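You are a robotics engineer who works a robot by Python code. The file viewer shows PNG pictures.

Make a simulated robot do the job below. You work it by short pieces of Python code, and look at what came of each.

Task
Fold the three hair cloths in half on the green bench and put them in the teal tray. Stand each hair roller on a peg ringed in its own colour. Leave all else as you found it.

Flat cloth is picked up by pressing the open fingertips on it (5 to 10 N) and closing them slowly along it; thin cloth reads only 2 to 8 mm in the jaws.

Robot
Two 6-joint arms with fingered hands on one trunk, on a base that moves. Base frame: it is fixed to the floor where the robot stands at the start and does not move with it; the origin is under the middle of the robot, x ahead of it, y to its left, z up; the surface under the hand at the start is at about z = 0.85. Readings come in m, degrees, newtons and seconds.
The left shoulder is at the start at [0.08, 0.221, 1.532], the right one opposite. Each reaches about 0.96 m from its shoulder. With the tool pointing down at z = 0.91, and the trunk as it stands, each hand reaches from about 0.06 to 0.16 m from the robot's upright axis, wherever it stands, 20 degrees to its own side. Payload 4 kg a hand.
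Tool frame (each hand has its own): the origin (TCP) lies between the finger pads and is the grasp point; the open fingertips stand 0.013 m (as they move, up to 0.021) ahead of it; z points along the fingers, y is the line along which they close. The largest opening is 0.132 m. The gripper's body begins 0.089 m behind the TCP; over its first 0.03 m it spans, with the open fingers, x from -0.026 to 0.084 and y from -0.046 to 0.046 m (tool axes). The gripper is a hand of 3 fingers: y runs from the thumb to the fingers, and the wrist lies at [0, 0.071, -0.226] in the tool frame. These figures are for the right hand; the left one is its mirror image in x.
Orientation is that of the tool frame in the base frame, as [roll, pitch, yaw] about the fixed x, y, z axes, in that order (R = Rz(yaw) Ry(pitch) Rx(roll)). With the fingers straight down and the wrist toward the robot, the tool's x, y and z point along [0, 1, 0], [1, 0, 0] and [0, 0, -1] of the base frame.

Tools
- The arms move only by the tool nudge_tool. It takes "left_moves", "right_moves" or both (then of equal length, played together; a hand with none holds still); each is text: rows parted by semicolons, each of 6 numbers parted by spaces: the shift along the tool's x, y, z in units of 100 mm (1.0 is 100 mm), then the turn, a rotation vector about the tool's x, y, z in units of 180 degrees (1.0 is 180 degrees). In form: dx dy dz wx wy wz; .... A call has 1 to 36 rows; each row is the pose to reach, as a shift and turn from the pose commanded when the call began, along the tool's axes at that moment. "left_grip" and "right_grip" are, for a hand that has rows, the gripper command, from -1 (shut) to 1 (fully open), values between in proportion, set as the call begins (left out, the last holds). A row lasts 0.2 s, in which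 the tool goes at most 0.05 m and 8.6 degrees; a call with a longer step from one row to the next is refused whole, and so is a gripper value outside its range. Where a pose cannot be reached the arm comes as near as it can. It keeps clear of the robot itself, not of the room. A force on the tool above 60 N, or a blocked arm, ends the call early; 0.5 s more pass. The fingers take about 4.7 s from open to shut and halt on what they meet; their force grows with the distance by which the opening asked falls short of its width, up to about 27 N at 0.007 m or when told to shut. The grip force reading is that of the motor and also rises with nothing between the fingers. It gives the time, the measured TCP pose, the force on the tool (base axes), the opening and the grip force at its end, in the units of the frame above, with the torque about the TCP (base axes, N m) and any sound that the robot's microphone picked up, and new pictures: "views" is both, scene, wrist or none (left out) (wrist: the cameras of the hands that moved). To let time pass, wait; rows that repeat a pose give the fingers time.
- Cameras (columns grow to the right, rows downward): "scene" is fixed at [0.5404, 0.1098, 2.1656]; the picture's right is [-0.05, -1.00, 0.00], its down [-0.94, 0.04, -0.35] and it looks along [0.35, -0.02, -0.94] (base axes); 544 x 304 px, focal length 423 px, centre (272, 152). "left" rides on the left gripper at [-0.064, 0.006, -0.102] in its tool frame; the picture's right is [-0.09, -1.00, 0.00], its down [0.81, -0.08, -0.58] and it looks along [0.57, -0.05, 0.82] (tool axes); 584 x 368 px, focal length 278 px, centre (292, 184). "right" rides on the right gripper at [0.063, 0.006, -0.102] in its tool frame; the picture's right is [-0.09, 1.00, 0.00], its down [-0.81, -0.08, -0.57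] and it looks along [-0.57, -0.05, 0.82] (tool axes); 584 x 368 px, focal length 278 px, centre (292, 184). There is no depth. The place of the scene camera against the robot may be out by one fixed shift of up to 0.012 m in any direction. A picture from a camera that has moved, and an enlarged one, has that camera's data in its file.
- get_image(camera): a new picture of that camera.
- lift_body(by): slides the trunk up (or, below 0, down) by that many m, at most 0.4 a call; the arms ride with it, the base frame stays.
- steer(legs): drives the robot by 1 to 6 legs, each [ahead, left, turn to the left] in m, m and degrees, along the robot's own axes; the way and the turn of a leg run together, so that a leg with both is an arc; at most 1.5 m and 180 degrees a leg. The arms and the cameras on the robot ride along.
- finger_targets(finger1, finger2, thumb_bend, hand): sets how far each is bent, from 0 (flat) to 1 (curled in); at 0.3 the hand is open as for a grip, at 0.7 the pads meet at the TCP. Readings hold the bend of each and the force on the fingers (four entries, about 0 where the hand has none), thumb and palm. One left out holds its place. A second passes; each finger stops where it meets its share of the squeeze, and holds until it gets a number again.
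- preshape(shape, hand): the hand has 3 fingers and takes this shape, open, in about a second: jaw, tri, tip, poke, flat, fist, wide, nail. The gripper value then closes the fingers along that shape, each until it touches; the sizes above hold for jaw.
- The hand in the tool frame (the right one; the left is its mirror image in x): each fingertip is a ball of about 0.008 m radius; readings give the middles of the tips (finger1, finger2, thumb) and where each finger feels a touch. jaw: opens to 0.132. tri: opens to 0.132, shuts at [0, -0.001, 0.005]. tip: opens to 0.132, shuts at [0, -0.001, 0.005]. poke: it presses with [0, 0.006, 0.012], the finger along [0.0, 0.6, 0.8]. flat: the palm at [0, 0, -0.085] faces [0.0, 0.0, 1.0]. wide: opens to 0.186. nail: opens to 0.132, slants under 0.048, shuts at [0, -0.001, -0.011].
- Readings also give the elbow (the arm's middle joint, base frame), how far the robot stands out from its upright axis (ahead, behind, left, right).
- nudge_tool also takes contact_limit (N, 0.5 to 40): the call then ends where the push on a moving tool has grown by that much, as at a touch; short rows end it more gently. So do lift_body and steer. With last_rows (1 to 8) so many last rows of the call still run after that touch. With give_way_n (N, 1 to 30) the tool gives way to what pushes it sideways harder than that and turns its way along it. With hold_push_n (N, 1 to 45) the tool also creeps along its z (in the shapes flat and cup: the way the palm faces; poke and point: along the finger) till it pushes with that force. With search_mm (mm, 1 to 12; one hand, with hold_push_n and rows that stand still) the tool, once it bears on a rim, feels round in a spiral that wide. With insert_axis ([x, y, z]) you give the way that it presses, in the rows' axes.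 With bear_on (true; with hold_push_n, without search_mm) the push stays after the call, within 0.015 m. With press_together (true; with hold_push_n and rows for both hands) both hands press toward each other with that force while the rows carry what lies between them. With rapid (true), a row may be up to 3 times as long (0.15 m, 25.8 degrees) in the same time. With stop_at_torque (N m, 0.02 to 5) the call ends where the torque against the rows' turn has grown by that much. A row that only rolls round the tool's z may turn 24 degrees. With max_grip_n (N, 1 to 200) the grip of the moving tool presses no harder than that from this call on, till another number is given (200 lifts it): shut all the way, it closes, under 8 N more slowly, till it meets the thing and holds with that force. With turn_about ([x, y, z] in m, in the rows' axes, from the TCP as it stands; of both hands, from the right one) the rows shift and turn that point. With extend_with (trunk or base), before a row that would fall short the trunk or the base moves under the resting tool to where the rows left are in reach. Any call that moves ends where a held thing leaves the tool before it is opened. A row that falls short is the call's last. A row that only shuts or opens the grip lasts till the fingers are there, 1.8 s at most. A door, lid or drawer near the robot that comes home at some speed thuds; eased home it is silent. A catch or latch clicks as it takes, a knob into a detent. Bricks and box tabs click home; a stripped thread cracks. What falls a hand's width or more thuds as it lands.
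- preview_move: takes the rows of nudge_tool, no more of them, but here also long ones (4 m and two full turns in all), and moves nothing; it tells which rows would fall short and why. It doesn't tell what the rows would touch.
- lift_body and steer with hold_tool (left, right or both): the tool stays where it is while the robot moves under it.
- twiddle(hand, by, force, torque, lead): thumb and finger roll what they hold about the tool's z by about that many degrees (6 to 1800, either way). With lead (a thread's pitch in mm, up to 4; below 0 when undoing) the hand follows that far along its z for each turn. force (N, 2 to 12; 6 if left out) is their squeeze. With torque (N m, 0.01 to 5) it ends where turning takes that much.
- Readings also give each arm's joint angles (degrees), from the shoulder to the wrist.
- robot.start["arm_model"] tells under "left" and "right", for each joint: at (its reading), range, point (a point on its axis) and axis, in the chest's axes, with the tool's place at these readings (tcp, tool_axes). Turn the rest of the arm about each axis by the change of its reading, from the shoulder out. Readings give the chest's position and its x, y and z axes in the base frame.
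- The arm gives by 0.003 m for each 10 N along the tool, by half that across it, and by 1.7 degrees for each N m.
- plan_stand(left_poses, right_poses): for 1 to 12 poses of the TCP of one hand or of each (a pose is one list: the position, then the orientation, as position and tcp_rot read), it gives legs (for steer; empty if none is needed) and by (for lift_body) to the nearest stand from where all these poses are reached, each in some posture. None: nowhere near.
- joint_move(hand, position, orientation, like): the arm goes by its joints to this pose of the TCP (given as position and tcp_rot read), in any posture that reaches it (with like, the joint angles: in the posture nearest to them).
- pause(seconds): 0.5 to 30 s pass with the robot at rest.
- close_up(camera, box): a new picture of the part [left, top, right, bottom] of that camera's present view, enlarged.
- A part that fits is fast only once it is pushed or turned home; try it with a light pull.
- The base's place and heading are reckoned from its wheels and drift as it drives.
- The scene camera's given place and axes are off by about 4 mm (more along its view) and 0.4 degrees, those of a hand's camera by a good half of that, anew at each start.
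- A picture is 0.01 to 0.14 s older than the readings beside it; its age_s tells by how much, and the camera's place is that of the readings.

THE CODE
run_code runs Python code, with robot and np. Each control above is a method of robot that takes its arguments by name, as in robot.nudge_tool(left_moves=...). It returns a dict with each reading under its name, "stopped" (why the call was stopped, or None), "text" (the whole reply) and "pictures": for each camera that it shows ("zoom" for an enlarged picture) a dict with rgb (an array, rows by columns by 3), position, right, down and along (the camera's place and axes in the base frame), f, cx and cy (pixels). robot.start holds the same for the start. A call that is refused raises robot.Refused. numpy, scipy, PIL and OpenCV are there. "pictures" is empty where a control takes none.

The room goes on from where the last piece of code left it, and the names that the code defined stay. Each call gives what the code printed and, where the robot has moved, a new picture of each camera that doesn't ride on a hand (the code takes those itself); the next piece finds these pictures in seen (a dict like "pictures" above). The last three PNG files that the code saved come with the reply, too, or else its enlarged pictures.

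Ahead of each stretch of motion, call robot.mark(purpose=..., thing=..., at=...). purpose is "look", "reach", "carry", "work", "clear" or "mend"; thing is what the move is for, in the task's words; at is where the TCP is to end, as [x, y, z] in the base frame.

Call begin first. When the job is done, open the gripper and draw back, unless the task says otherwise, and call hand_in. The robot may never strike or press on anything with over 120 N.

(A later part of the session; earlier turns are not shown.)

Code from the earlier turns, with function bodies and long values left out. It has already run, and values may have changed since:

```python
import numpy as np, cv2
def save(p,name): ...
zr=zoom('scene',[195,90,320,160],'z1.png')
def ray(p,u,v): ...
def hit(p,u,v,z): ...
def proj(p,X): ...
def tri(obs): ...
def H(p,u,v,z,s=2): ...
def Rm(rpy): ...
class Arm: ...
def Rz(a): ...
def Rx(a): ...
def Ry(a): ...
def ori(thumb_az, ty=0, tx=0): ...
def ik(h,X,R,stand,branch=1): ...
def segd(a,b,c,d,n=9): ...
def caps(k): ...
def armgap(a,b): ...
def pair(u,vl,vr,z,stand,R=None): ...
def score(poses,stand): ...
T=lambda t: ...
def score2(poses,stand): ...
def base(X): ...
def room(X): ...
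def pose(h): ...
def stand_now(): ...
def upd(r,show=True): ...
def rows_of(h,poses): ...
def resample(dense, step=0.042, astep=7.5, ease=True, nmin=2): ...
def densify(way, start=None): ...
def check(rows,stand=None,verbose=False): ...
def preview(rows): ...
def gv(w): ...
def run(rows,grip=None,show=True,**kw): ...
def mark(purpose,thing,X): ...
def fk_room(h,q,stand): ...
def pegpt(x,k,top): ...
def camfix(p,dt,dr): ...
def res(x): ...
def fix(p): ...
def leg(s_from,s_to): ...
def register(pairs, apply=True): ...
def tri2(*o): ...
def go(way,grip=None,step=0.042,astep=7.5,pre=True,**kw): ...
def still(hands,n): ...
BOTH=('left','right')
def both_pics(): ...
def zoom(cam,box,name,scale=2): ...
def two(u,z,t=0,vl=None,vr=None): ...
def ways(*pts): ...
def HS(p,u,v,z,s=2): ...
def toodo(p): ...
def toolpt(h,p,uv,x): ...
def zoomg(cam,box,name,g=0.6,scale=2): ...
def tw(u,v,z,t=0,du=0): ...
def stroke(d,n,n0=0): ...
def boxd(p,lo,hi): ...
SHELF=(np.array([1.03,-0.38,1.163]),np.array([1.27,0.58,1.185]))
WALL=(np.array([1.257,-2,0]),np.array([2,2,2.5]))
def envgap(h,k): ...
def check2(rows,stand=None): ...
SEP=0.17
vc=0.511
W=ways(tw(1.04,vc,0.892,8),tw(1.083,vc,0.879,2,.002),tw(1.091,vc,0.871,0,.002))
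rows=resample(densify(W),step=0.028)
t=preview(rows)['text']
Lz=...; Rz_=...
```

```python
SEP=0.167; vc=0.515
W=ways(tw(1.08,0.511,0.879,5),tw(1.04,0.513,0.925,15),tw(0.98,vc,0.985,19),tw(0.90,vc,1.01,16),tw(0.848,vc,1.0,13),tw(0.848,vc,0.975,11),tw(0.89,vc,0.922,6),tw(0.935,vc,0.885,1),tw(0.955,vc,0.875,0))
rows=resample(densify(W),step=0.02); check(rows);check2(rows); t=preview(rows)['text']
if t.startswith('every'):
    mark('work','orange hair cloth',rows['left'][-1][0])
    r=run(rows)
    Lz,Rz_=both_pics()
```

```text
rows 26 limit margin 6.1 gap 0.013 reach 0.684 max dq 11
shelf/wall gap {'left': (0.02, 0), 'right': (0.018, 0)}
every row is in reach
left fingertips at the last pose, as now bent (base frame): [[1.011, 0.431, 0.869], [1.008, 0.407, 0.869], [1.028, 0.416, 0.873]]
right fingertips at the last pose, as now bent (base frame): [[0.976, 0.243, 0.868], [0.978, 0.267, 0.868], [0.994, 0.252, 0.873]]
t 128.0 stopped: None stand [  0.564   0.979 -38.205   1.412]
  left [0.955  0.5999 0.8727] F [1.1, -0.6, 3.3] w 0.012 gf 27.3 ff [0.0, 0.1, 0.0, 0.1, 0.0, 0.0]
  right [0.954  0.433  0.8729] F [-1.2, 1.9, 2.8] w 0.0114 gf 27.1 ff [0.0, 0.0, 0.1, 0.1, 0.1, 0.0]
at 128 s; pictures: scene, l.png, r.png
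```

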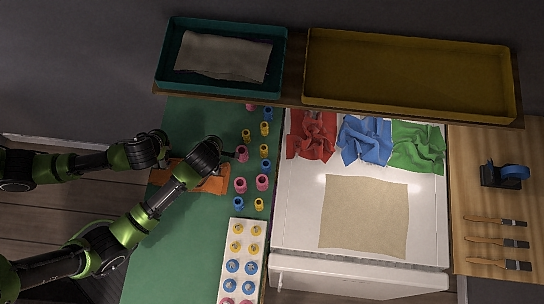

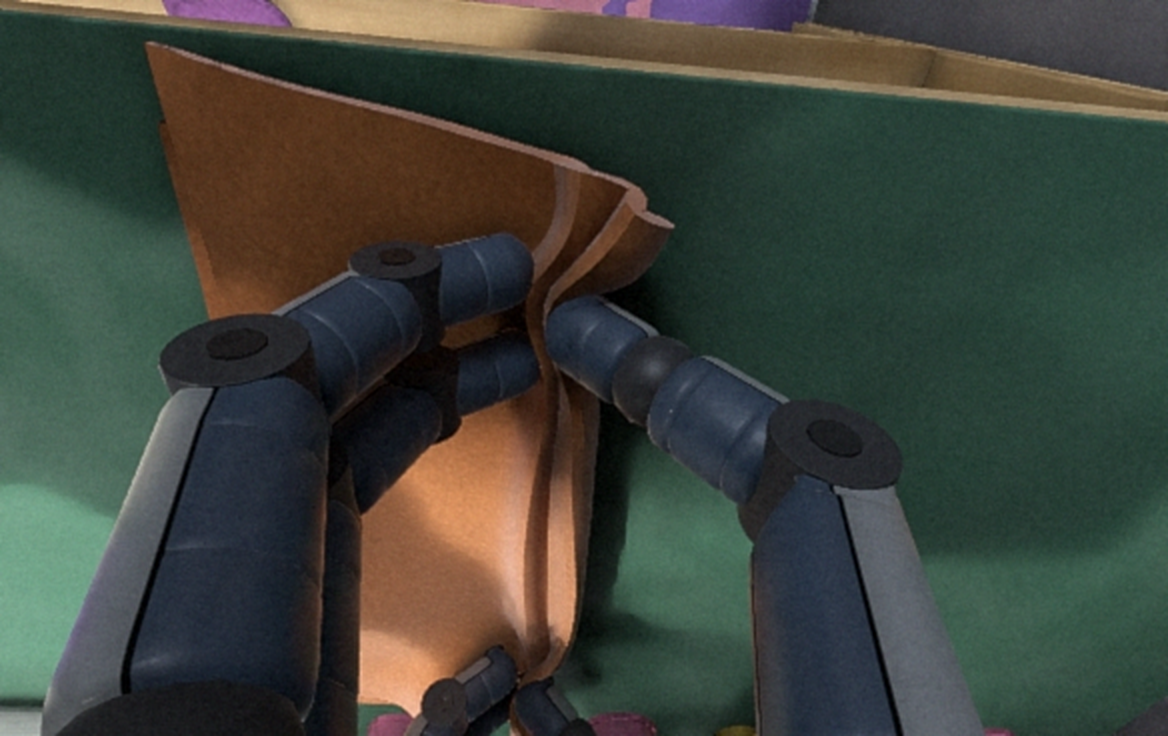

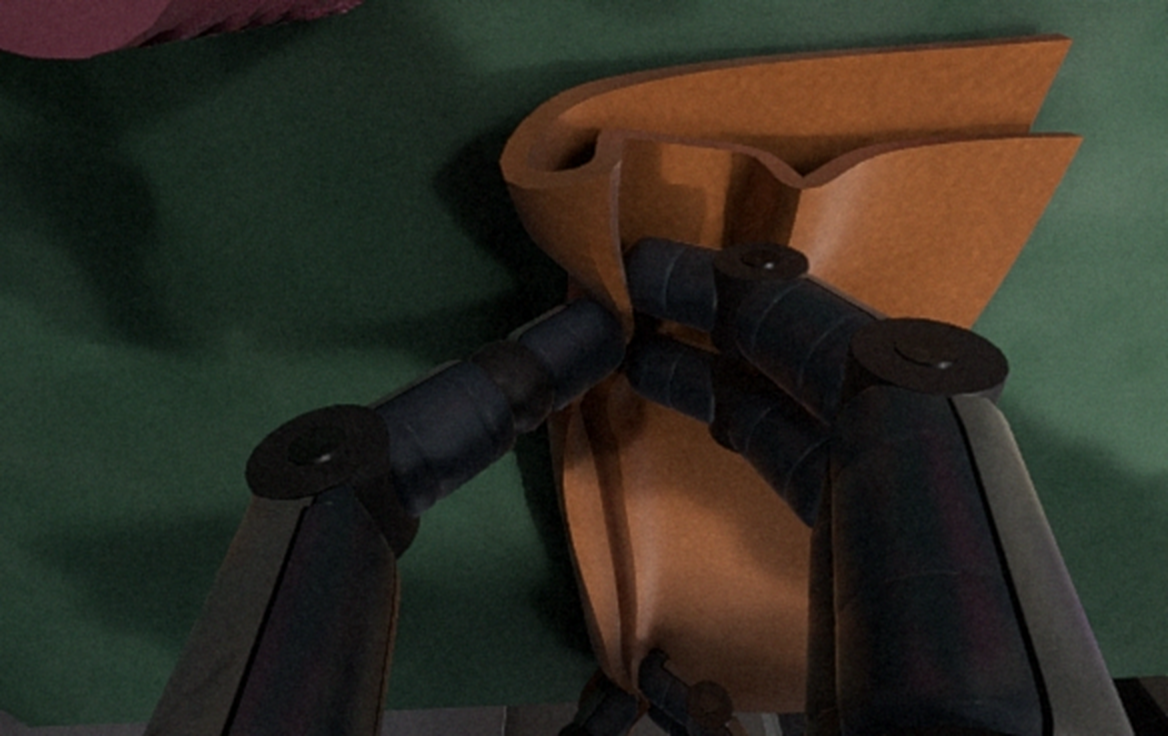

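```python
mark('clear','orange hair cloth',[0.955,0.6,0.925])
rows=resample(densify(ways(tw(0.955,vc,0.885),tw(0.957,vc,0.922,0))),step=0.013)
rows={h:[pose(h)]*3+rows[h] for h in rows}
r=run(rows,grip={'left':0.042,'right':0.042})
Lb,Rb=both_pics()
```

```text
t 130.8 stopped: None stand [  0.564   0.979 -38.205   1.412]
  left [0.9574 0.5982 0.9208] F [1.3, -1.2, 0.4] w 0.0411 gf 0.1 ff [0.0, 0.1, 0.0, 0.1, 0.1, 0.1]
  right [0.9572 0.4313 0.9209] F [0.0, 0.3, 0.5] w 0.0426 gf 0.1 ff [0.0, 0.1, 0.0, 0.1, 0.1, 0.0]
at 131 s; pictures: scene, l.png, r.png
```

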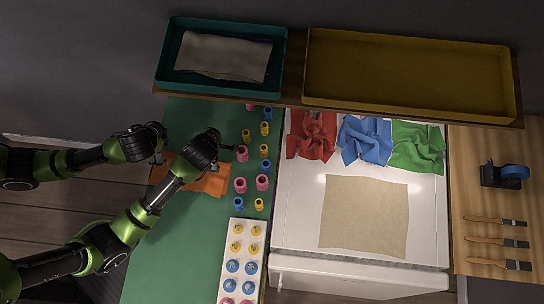

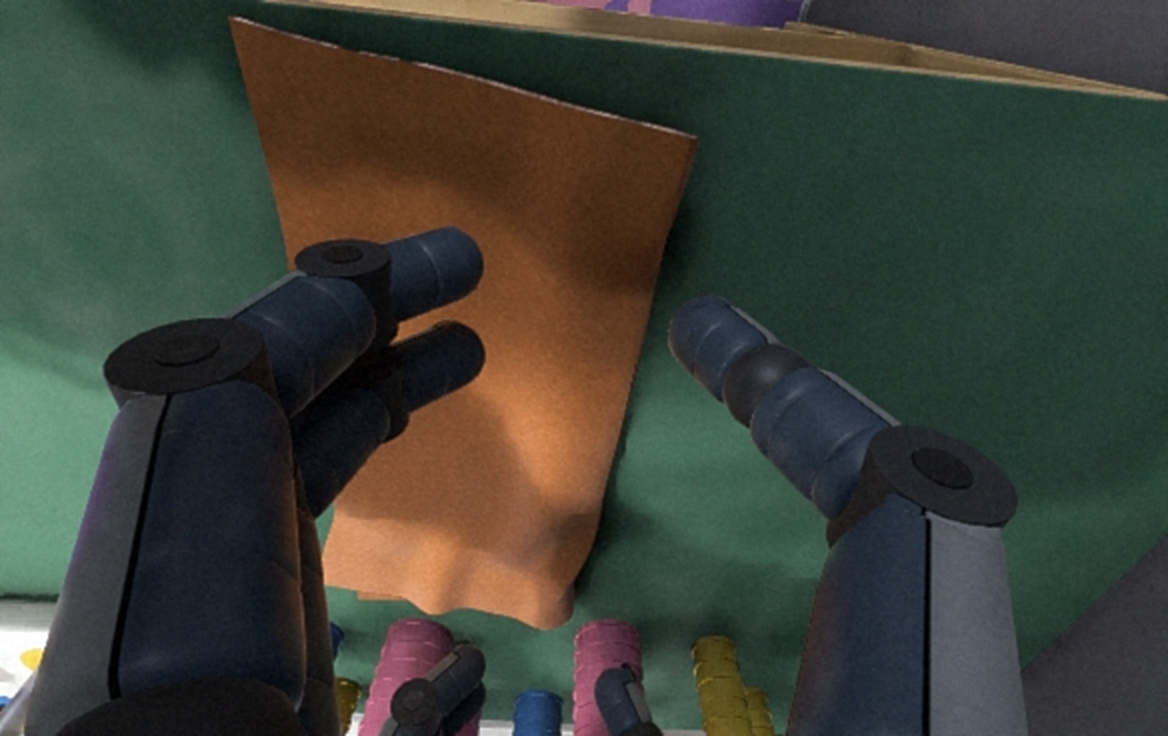

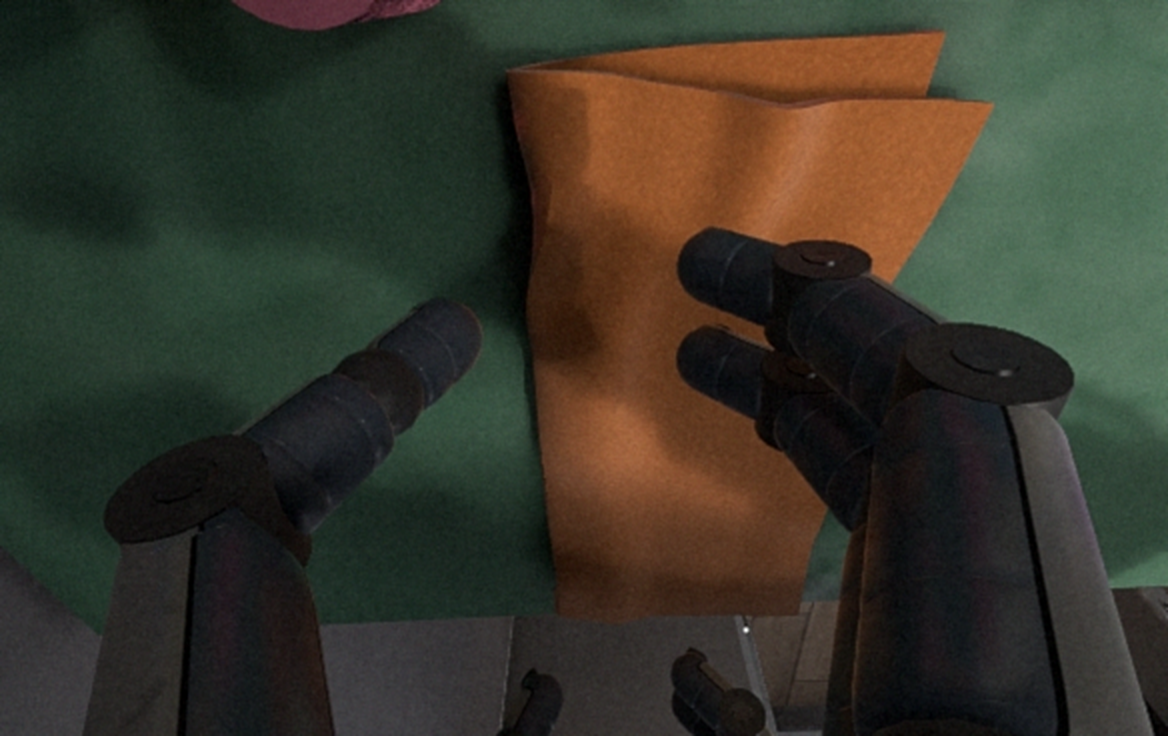

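```python
for n,a,b in [('top near',(229,17),(800,614)),('fold near',(698,137),(557,614)),('fold far',(562,624),(507,71)),('top far',(324,585),(994,103)),('bot far',(358,598),(944,31))]:
    print(n,tri2((Lb,a),(Rb,b)))
for uv in [(668,235),(650,315),(628,400)]: print('L fold',H(Lb,*uv,.859))
for uv in [(525,160),(532,240),(528,320)]: print('R fold',H(Rb,*uv,.859))
```

```text
top near (array([0.8641, 0.645 , 0.8611]), np.float64(0.7))
fold near (array([0.9863, 0.6289, 0.8641]), np.float64(2.7))
fold far (array([0.9689, 0.3869, 0.8632]), np.float64(7.3))
top far (array([0.846 , 0.4058, 0.8609]), np.float64(1.3))
bot far (array([0.8595, 0.3885, 0.8555]), np.float64(1.3))
L fold [0.9826 0.5989 0.859 ]
L fold [0.9817 0.5705 0.859 ]
L fold [0.9794 0.5336 0.859 ]
R fold [0.9718 0.41   0.859 ]
R fold [0.9732 0.4339 0.859 ]
R fold [0.9786 0.462  0.859 ]
at 131 s; pictures: none, as the robot has not moved
```

```python
SEP=0.167; vc=0.511
W=ways(tw(0.962,vc,0.895,-4,.008),tw(0.9645,vc,0.8725,-5,.01))
mark('reach','folded orange hair cloth',W['left'][-1][0])
r=go(W,grip={'left':0.035,'right':0.035},step=0.022)
r=run(still(BOTH,7),hold_push_n=6.5)
mark('carry','folded orange hair cloth',[1.18,0.483,1.23])
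r=run(still(BOTH,7),grip={'left':0,'right':0},hold_push_n=6.5)
Lz,Rz_=both_pics()
SEP=0.165
W=ways(tw(0.95,vc,0.925,3,.008),tw(0.915,0.502,1.05,17,.003),tw(0.912,0.46,1.23,31),tw(0.945,0.425,1.365,39),tw(1.02,0.405,1.39,37),tw(1.06,0.40,1.368,34))
rows=resample(densify(W),step=0.035); check(rows);check2(rows); t=preview(rows)['text']
```

```text
rows 4 limit margin 21.2 gap 0.033 reach 0.613 max dq 4
t 132.2 stopped: None stand [  0.564   0.979 -38.205   1.412]
  left [0.9697 0.5938 0.8728] F [0.4, -0.4, 0.4] w 0.0348 gf 0.0 ff [0.0, 0.0, 0.0, 0.1, 0.0, 0.0]
  right [0.9592 0.4272 0.872 ] F [0.1, -0.2, 0.8] w 0.0354 gf 0.0 ff [0.0, 0.0, 0.1, 0.0, 0.0, 0.0]
t 133.8 stopped: None stand [  0.564   0.979 -38.205   1.412]
  left [0.9687 0.5939 0.8675] F [0.9, -0.9, 5.1] w 0.0348 gf 0.1 ff [0.0, 0.0, 0.1, 0.0, 0.1, 0.0]
  right [0.959  0.4272 0.8674] F [0.3, 0.7, 6.1] w 0.0348 gf 0.2 ff [0.0, 0.0, 0.0, 0.0, 0.0, 0.0]
t 137.2 stopped: None stand [  0.564   0.979 -38.205   1.412]
  left [0.968  0.5935 0.8671] F [0.0, -0.3, 6.9] w 0.0066 gf 26.9 ff [0.1, 0.0, 0.0, 0.0, 0.0, 0.0]
  right [0.9592 0.4273 0.8676] F [-0.2, 1.1, 7.0] w 0.0105 gf 26.7 ff [0.0, 0.0, 0.0, 0.0, 0.1, 0.0]
rows 20 limit margin 8.1 gap 0.027 reach 0.637 max dq 8
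shelf/wall gap {'left': (0.081, 0), 'right': (0.089, 0)}
every row is in reach
left fingertips at the last pose, as now bent (base frame): [[1.096, 0.297, 1.351], [1.094, 0.273, 1.351], [1.108, 0.282, 1.363]]
right fingertips at the last pose, as now bent (base frame): [[1.063, 0.111, 1.352], [1.069, 0.135, 1.353], [1.079, 0.12, 1.365]]
at 137 s; pictures: scene, l.png, r.png
```

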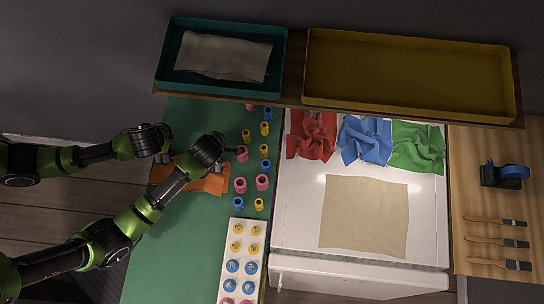

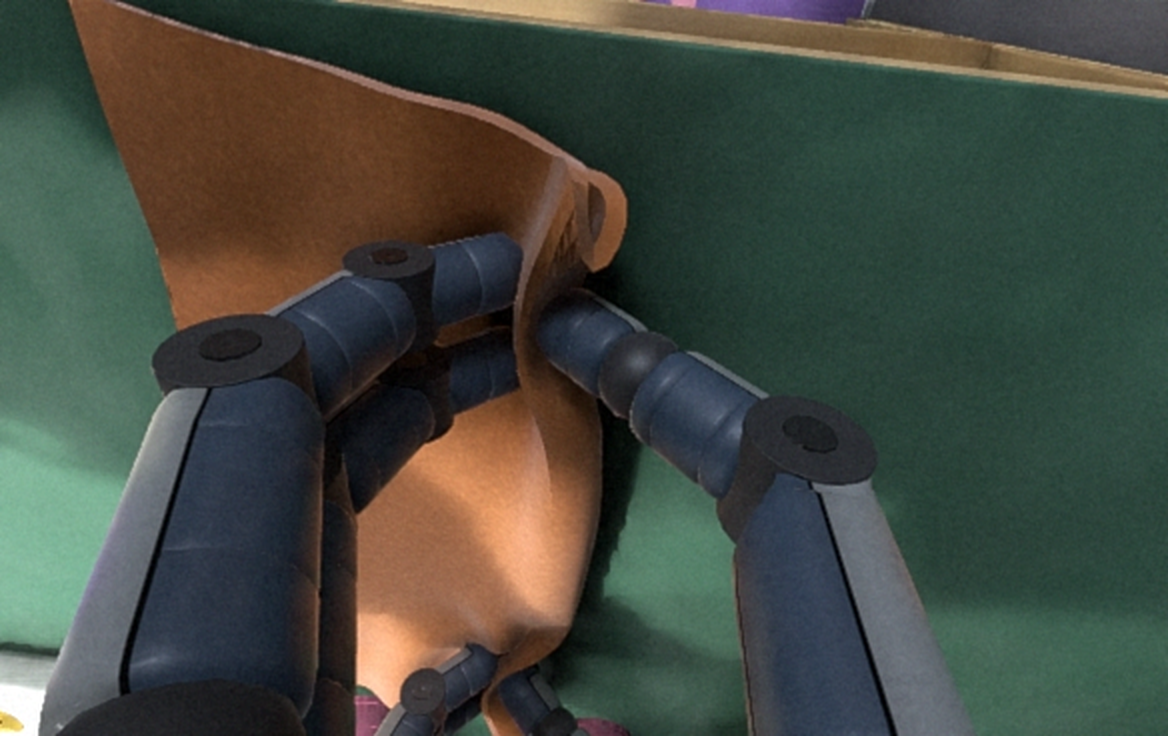

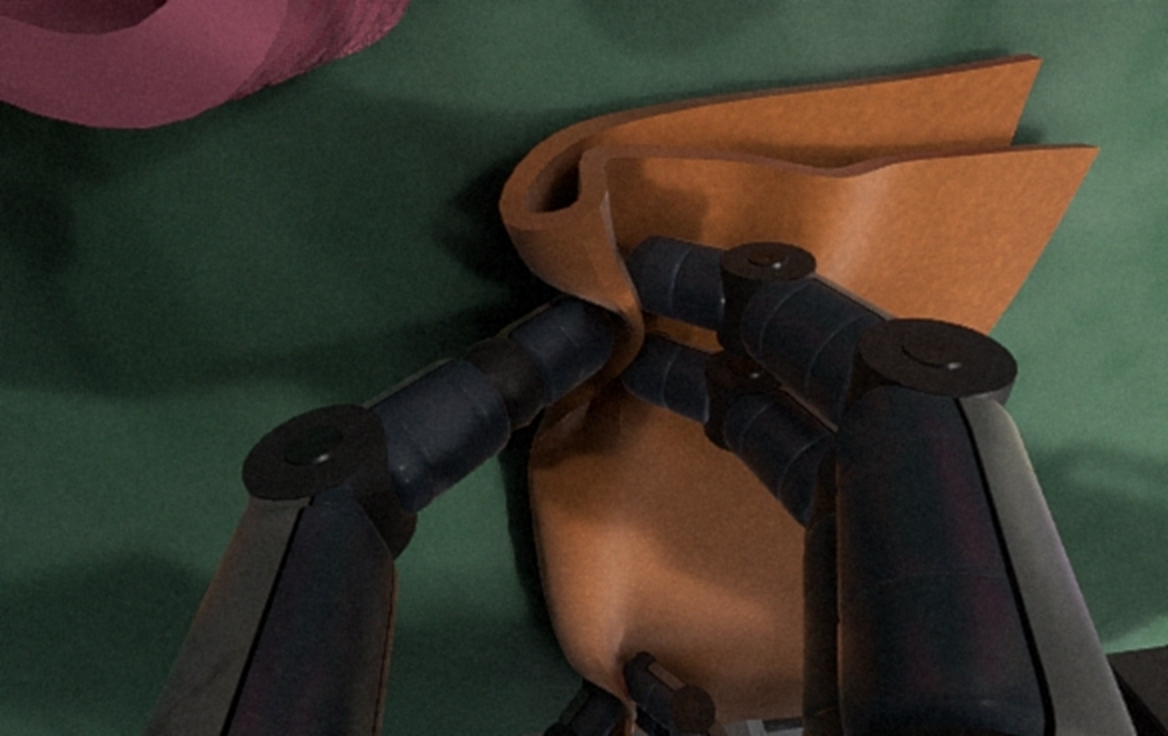

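```python
r=run(rows)
if not r['stopped'] and min(r['left_width'],r['right_width'])>0.004:
    W=ways(tw(1.068,0.40,1.34,31),tw(1.082,0.40,1.317,28),tw(1.128,0.40,1.276,24),tw(1.167,0.40,1.243,22),tw(1.184,0.40,1.23,21))
    r=go(W,step=0.02)
Lz,Rz_=both_pics()
```

```text
t 142.5 stopped: None stand [  0.564   0.979 -38.205   1.412]
  left [1.0597 0.4827 1.3648] F [2.2, -3.1, 0.6] w 0.0066 gf 27.0 ff [0.1, 0.0, 0.0, 0.0, 0.0, 0.0]
  right [1.0602 0.3181 1.3649] F [1.0, -1.2, 0.8] w 0.0096 gf 27.4 ff [0.1, 0.0, 0.0, 0.0, 0.1, 0.0]
rows 11 limit margin 19.7 gap 0.031 reach 0.698 max dq 6
t 145.5 stopped: None stand [  0.564   0.979 -38.205   1.412]
  left [1.1831 0.483  1.2303] F [0.9, -2.1, 1.1] w 0.0066 gf 26.9 ff [0.1, 0.0, 0.0, 0.0, 0.1, 0.1]
  right [1.183  0.3178 1.2301] F [-1.2, -0.3, 1.6] w 0.0096 gf 26.7 ff [0.0, 0.0, 0.0, 0.1, 0.0, 0.0]
at 145 s; pictures: scene, l.png, r.png
```

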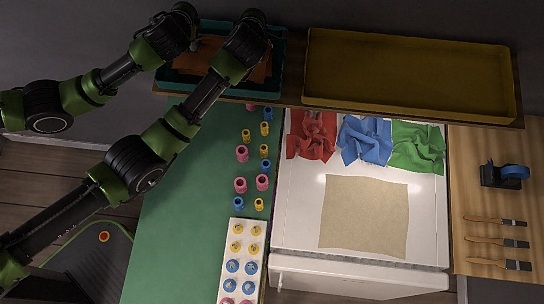

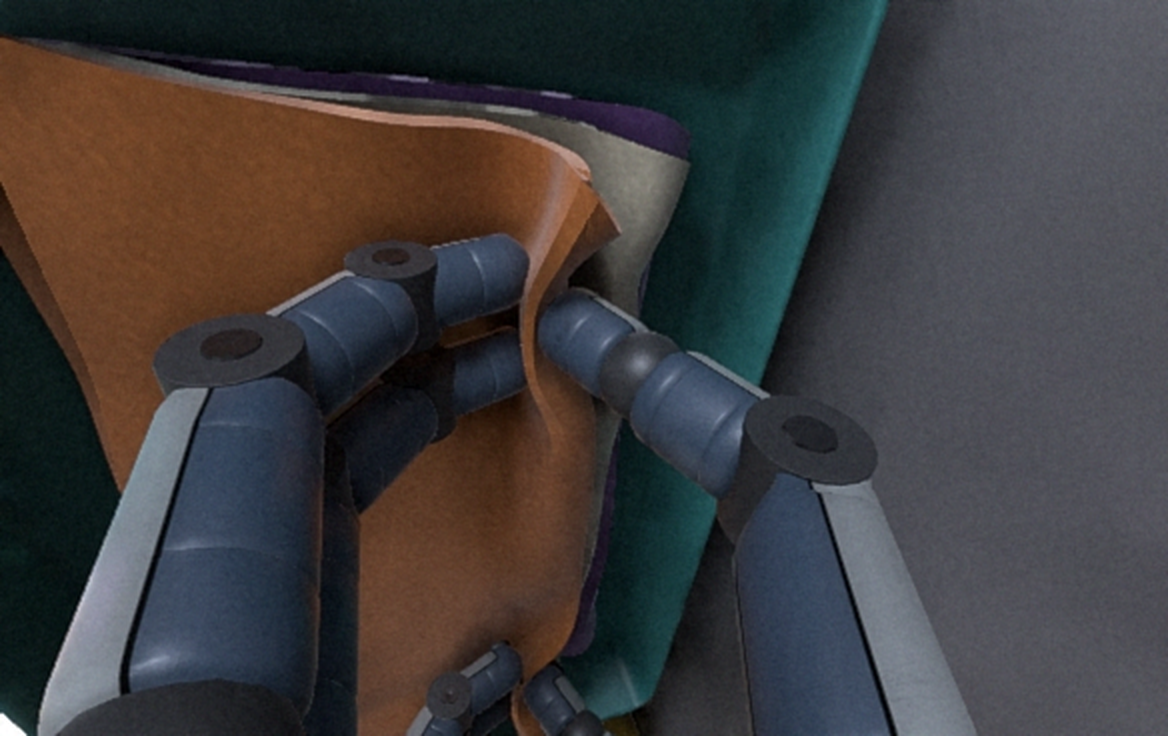

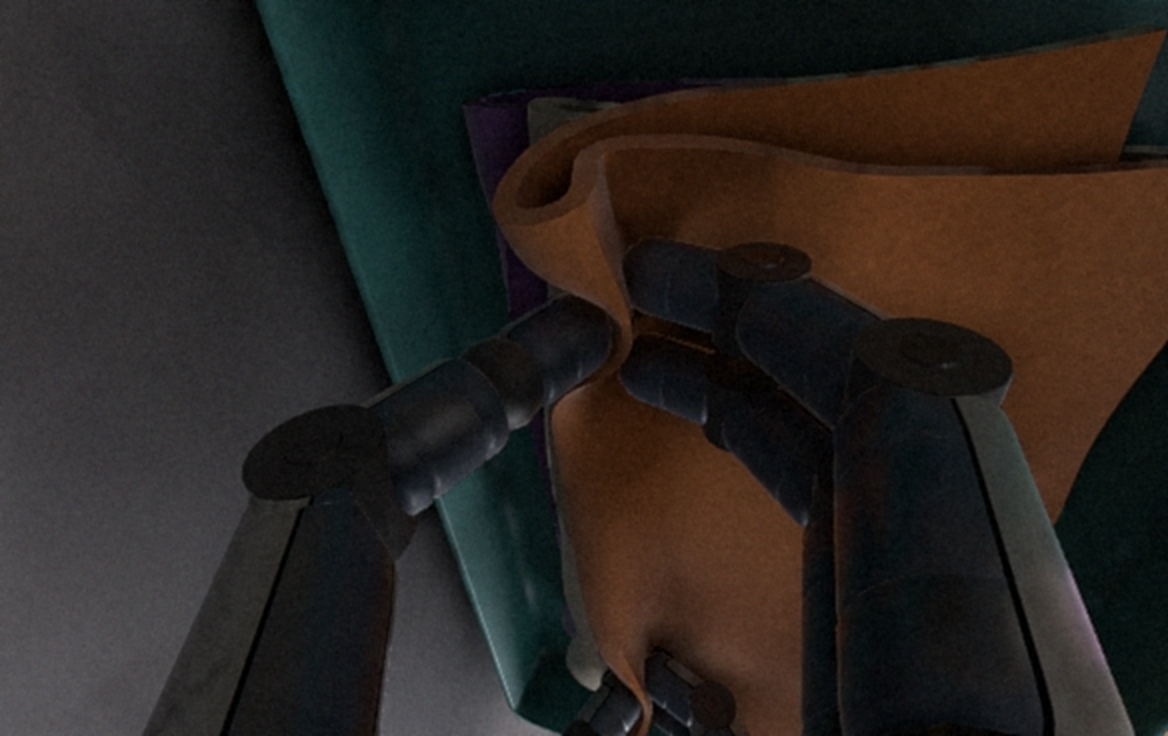

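```python
mark('clear','folded orange hair cloth',[1.12,0.485,1.305])
W=ways(tw(1.178,0.40,1.252,22),tw(1.155,0.401,1.292,26),tw(1.12,0.403,1.305,29))
rows=resample(densify(W),step=0.025)
rows={h:[pose(h)]*2+[(pose(h)[0]+[0,0,0.003],pose(h)[1]),(pose(h)[0]+[-0.001,0,0.008],pose(h)[1])]+rows[h] for h in rows}
r=run(rows,grip={'left':0.042,'right':0.042})
Lz=zoomg('left',[0,0,584,368],'l.png');Rz_=zoomg('right',[0,0,584,368],'r.png'); zq=zoomg('scene',[150,10,300,100],'z1.png')
```

```text
t 149.2 stopped: None stand [  0.564   0.979 -38.205   1.412]
  left [1.1189 0.4849 1.3049] F [3.5, -2.6, -0.2] w 0.0423 gf 0.0 ff [0.1, 0.0, 0.1, 0.1, 0.0, 0.1]
  right [1.1201 0.3206 1.3042] F [0.7, -0.6, 0.6] w 0.0414 gf 0.0 ff [0.0, 0.1, 0.0, 0.0, 0.1, 0.0]
at 149 s; pictures: scene, l.png, r.png, z1.png
```

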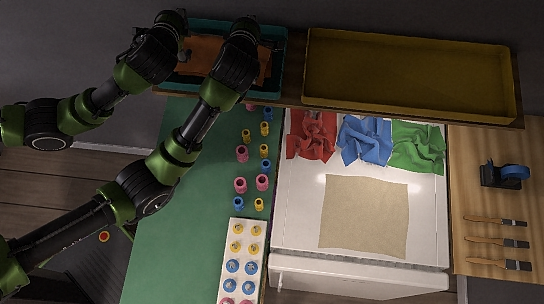

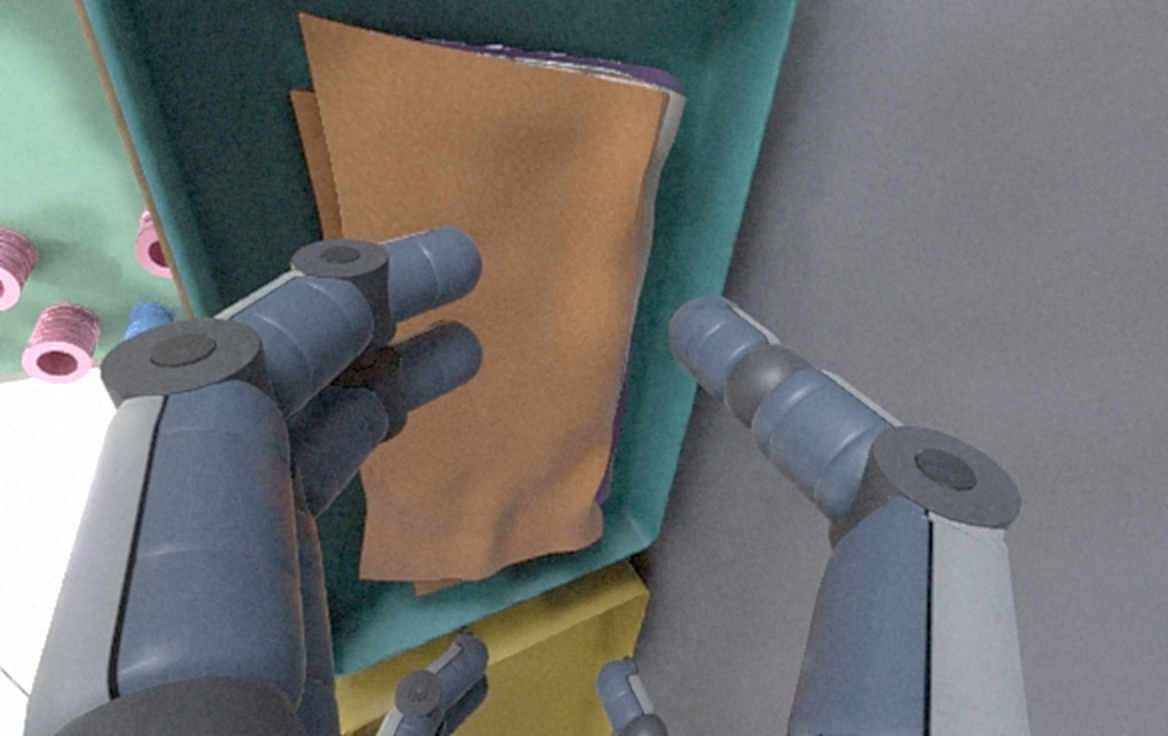

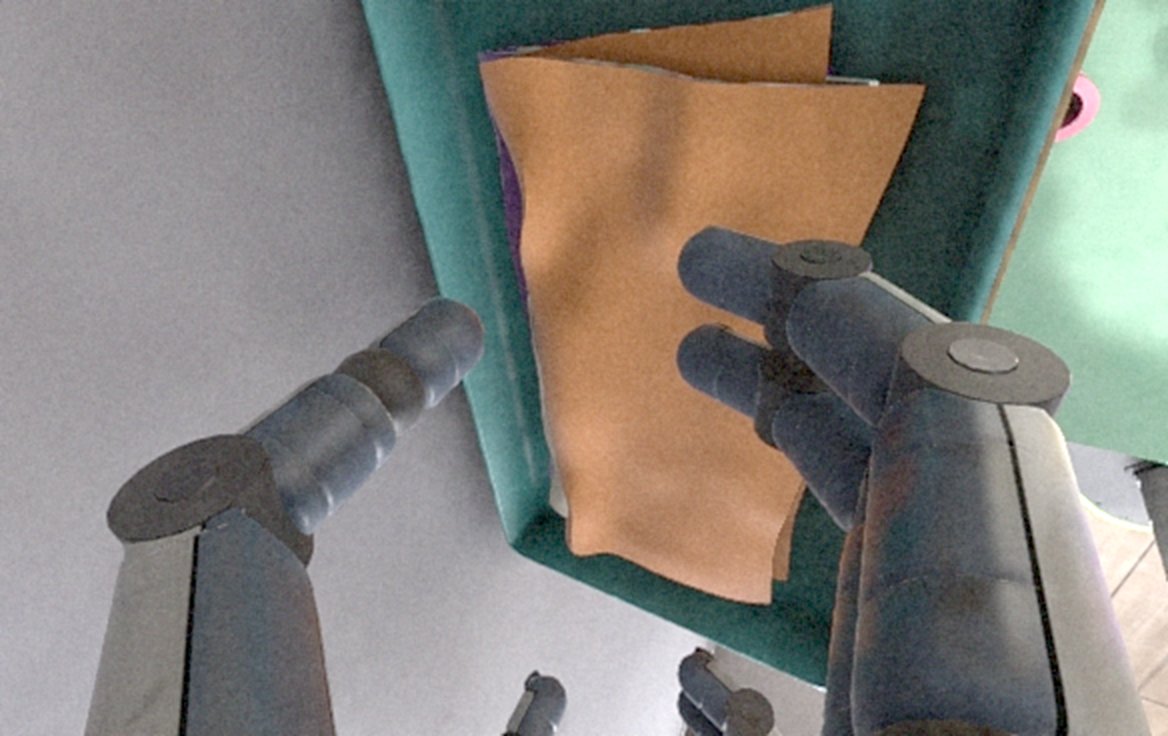

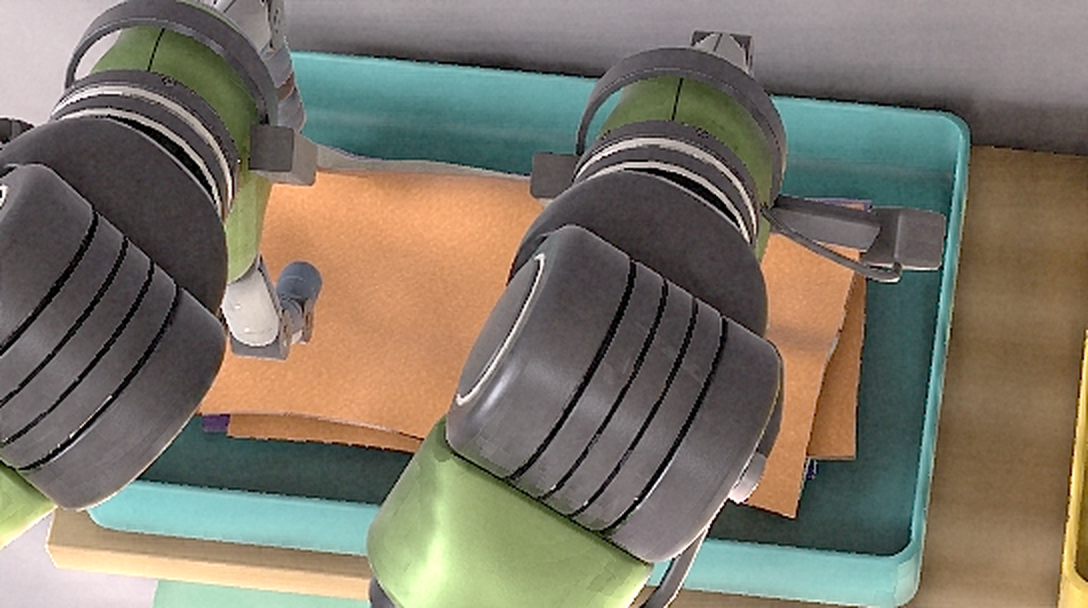

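```python
for n,a,b in [('top near',(301,14),(770,604)),('bot near',(290,91),(788,581)),('top far',(360,579),(925,85)),('bot far',(418,595),(831,5)),('fold near',(667,93),(570,553))]:
    print(n,tri2((Lz,a),(Rz_,b)))
SEP=0.16
W=ways(tw(1.135,0.408,1.26,26),tw(1.14,0.41,1.231,25))
mark('mend','folded orange hair cloth',[1.14,0.473,1.226])
rows=resample(densify(W),step=0.016)
r=run(rows,grip={'left':0.014,'right':0.014})
r=run(still(BOTH,6),hold_push_n=3.5)
Lz=zoomg('left',[0,0,584,368],'l.png');Rz_=zoomg('right',[0,0,584,368],'r.png')
```

```text
top near (array([1.0831, 0.5333, 1.2091]), np.float64(0.5))
bot near (array([1.0773, 0.5146, 1.2053]), np.float64(0.0))
top far (array([1.0677, 0.2906, 1.2012]), np.float64(0.5))
bot far (array([1.0932, 0.2702, 1.2087]), np.float64(0.6))
fold near (array([1.1868, 0.52  , 1.2338]), np.float64(2.6))
t 150.9 stopped: None stand [  0.564   0.979 -38.205   1.412]
  left [1.1405 0.4902 1.2313] F [2.4, -3.3, 1.1] w 0.0138 gf 0.1 ff [0.0, 0.0, 0.1, 0.1, 0.0, 0.0]
  right [1.1401 0.3303 1.2311] F [0.8, -0.5, 1.5] w 0.0141 gf 0.1 ff [0.1, 0.0, 0.1, 0.0, 0.0, 0.0]
t 152.7 stopped: None stand [  0.564   0.979 -38.205   1.412]
  left [1.1425 0.4899 1.2264] F [1.5, -1.5, 3.1] w 0.0135 gf 0.1 ff [0.0, 0.1, 0.0, 0.0, 0.0, 0.1]
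  right [1.1415 0.3306 1.2277] F [-0.6, -0.2, 2.9] w 0.0123 gf 0.1 ff [0.0, 0.0, 0.0, 0.1, 0.0, 0.1]
at 153 s; pictures: scene, l.png, r.png
```

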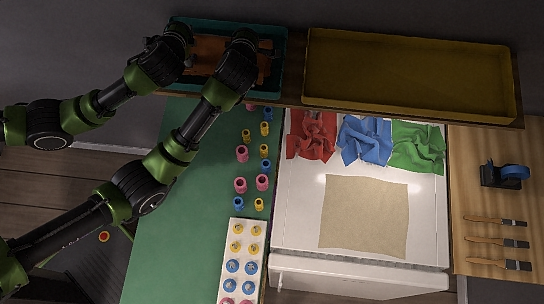

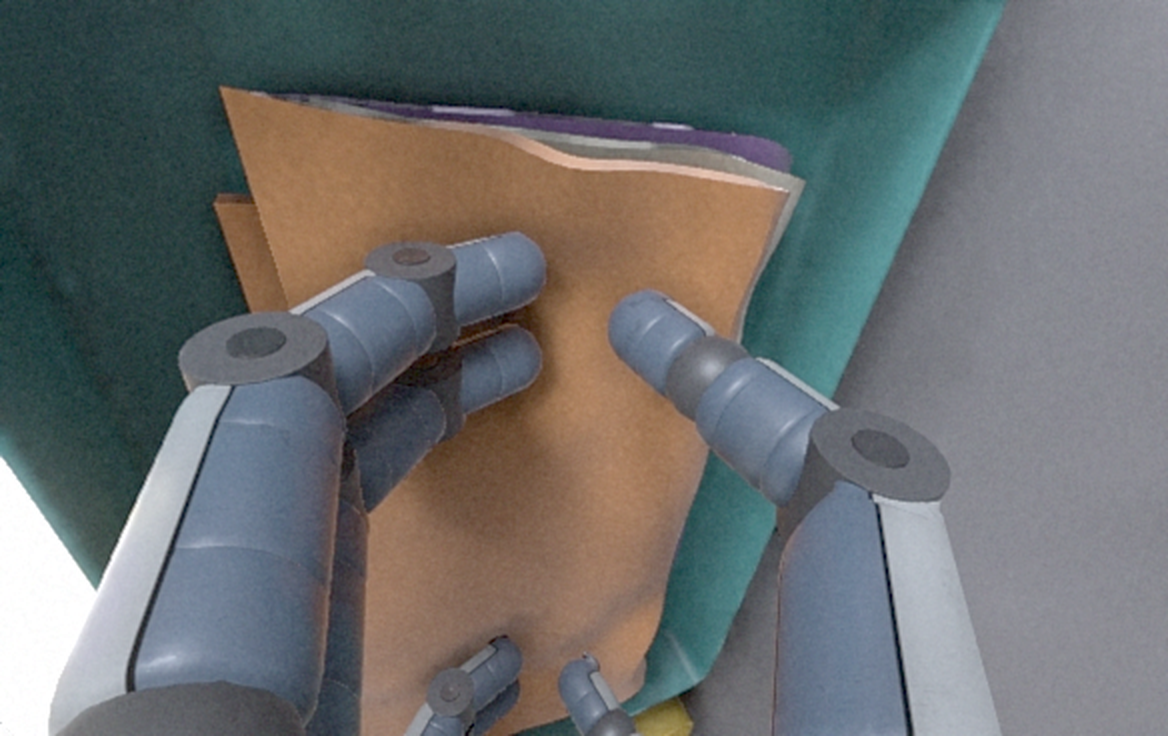

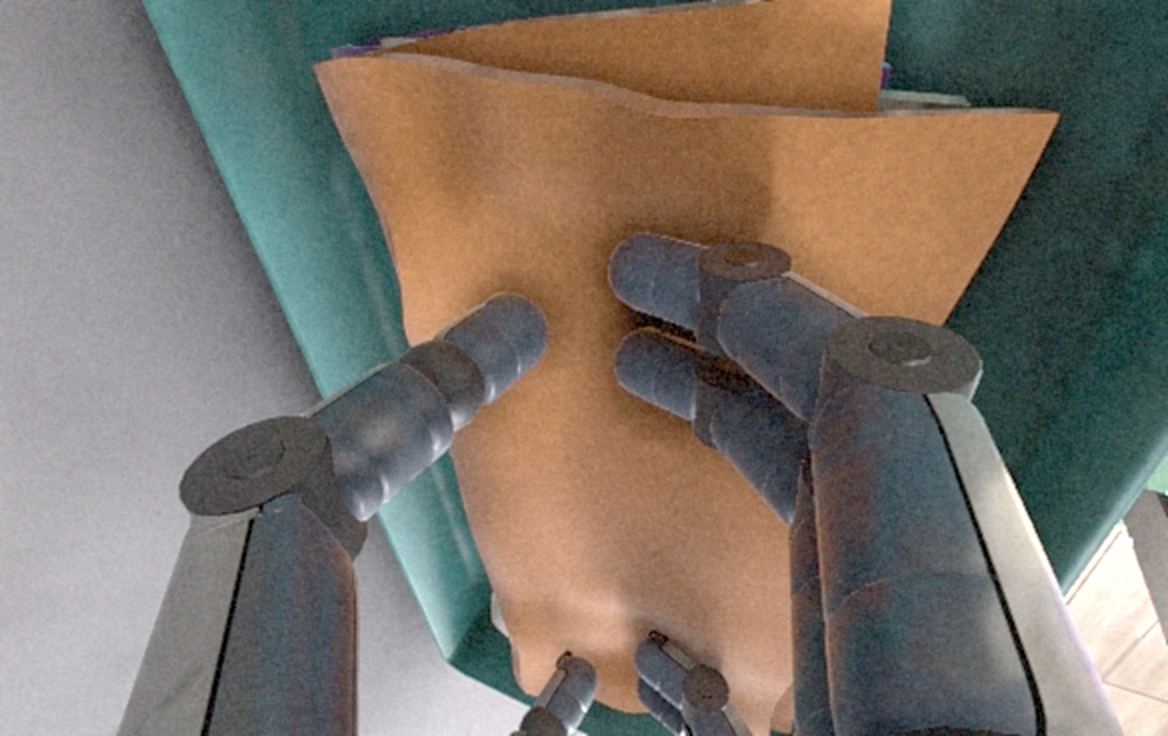

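```python
r=run(stroke({'left':[-0.002,-0.014,0],'right':[0.022,-0.014,0]},7,0),hold_push_n=3.5)
Lz=zoomg('left',[0,0,584,368],'l.png');Rz_=zoomg('right',[0,0,584,368],'r.png')
```

```text
t 154.7 stopped: None stand [  0.564   0.979 -38.205   1.412]
  left [1.143  0.4777 1.2239] F [3.3, 1.4, 3.7] w 0.0126 gf 0.0 ff [0.0, 0.1, 0.0, 0.0, 0.1, 0.0]
  right [1.1631 0.3168 1.2302] F [-0.2, 0.8, 1.6] w 0.0123 gf 0.1 ff [0.0, 0.0, 0.0, 0.0, 0.1, 0.1]
at 155 s; pictures: scene, l.png, r.png
```

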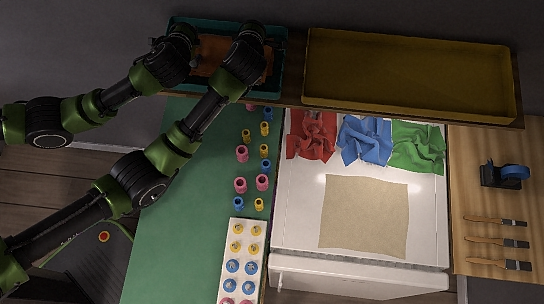

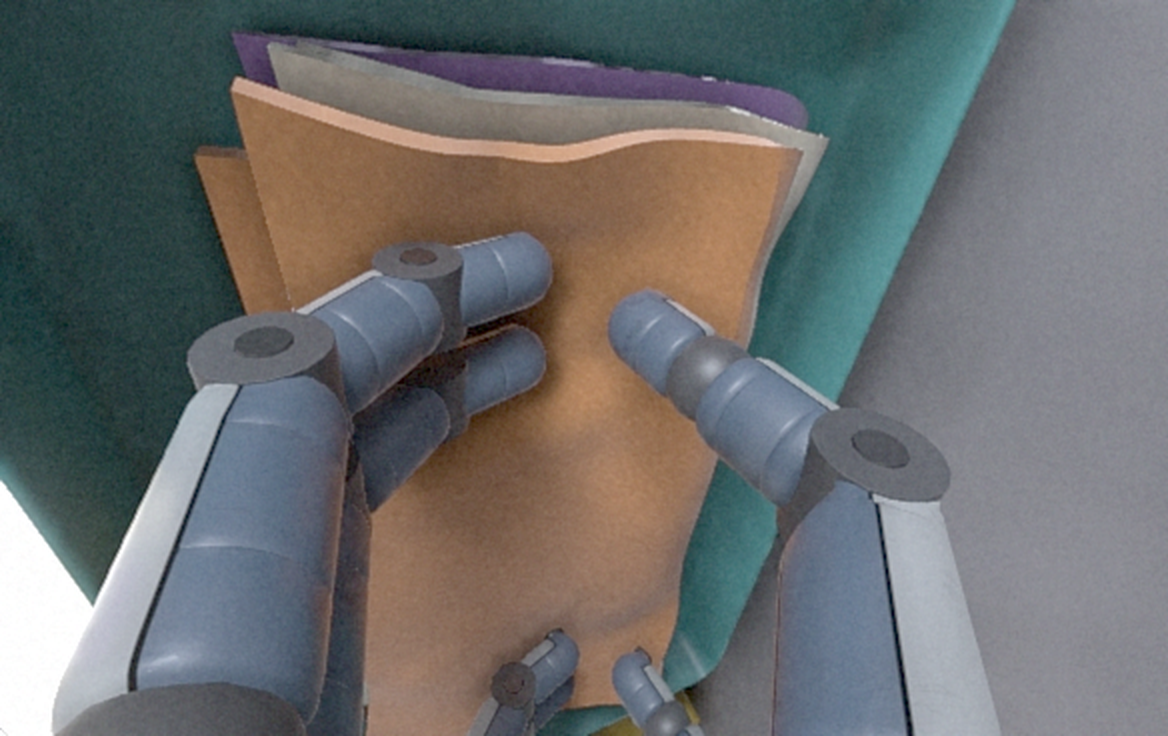

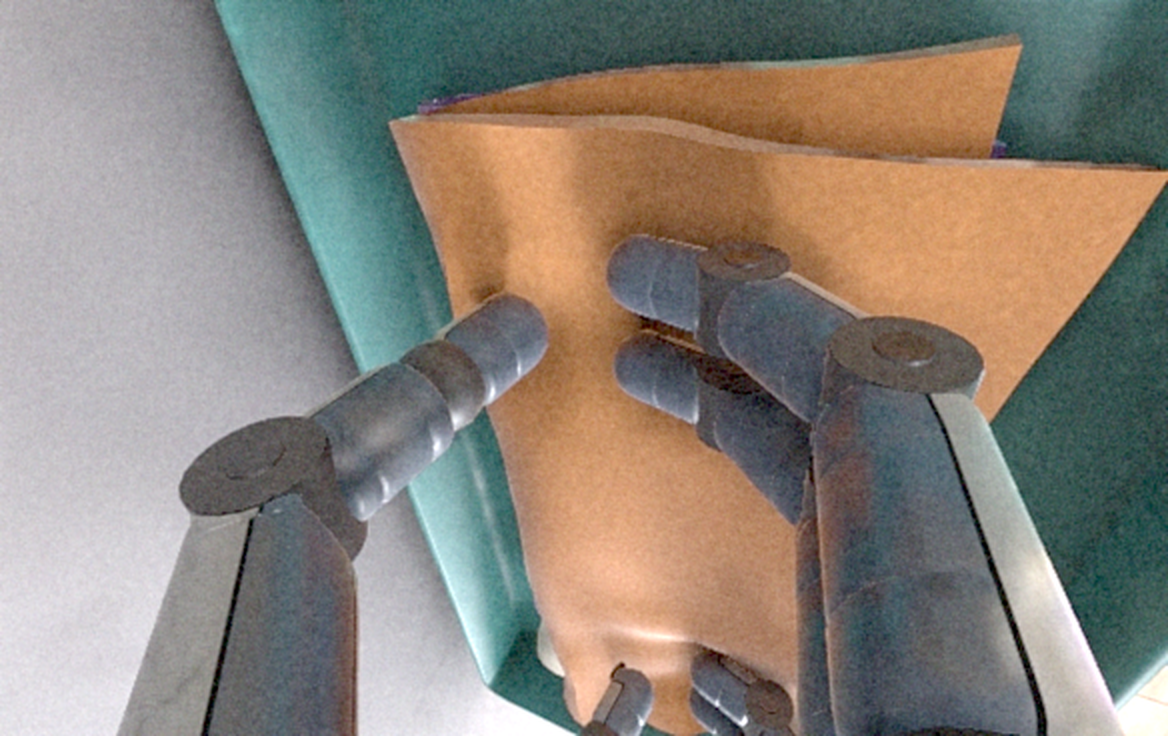

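```python
print('top far',H(Rz_,1168,174,1.201),'bot far',H(Rz_,1021,42,1.207),'fold',H(Rz_,390,123,1.215),H(Rz_,450,290,1.215))
print('top near',H(Lz,232,85,1.209),'bot near',H(Lz,195,153,1.205))
```

```text
top far [1.0719 0.2879 1.201 ] bot far [1.0975 0.2681 1.207 ] fold [1.2153 0.2784 1.215 ] [1.2101 0.3207 1.215 ]
top near [1.0869 0.5226 1.209 ] bot near [1.0792 0.5119 1.205 ]
at 155 s; pictures: none, as the robot has not moved
```

```python
r=run(stroke({'right':[0.02,-0.007,0]},6,4),hold_push_n=6)
Rz_=zoomg('right',[0,0,584,368],'r.png');zq=zoomg('scene',[190,25,300,95],'z1.png')
```

```text
t 157.5 stopped: None stand [  0.564   0.979 -38.205   1.412]
  left [1.1433 0.4772 1.2241] F [3.9, -0.3, 4.1] w 0.0138 gf 0.0 ff [0.0, 0.0, 0.0, 0.1, 0.0, 0.0]
  right [1.1847 0.3098 1.2272] F [-1.8, 2.0, 2.4] w 0.0141 gf 0.0 ff [0.0, 0.0, 0.0, 0.1, 0.1, 0.0]
at 158 s; pictures: scene, r.png, z1.png
```

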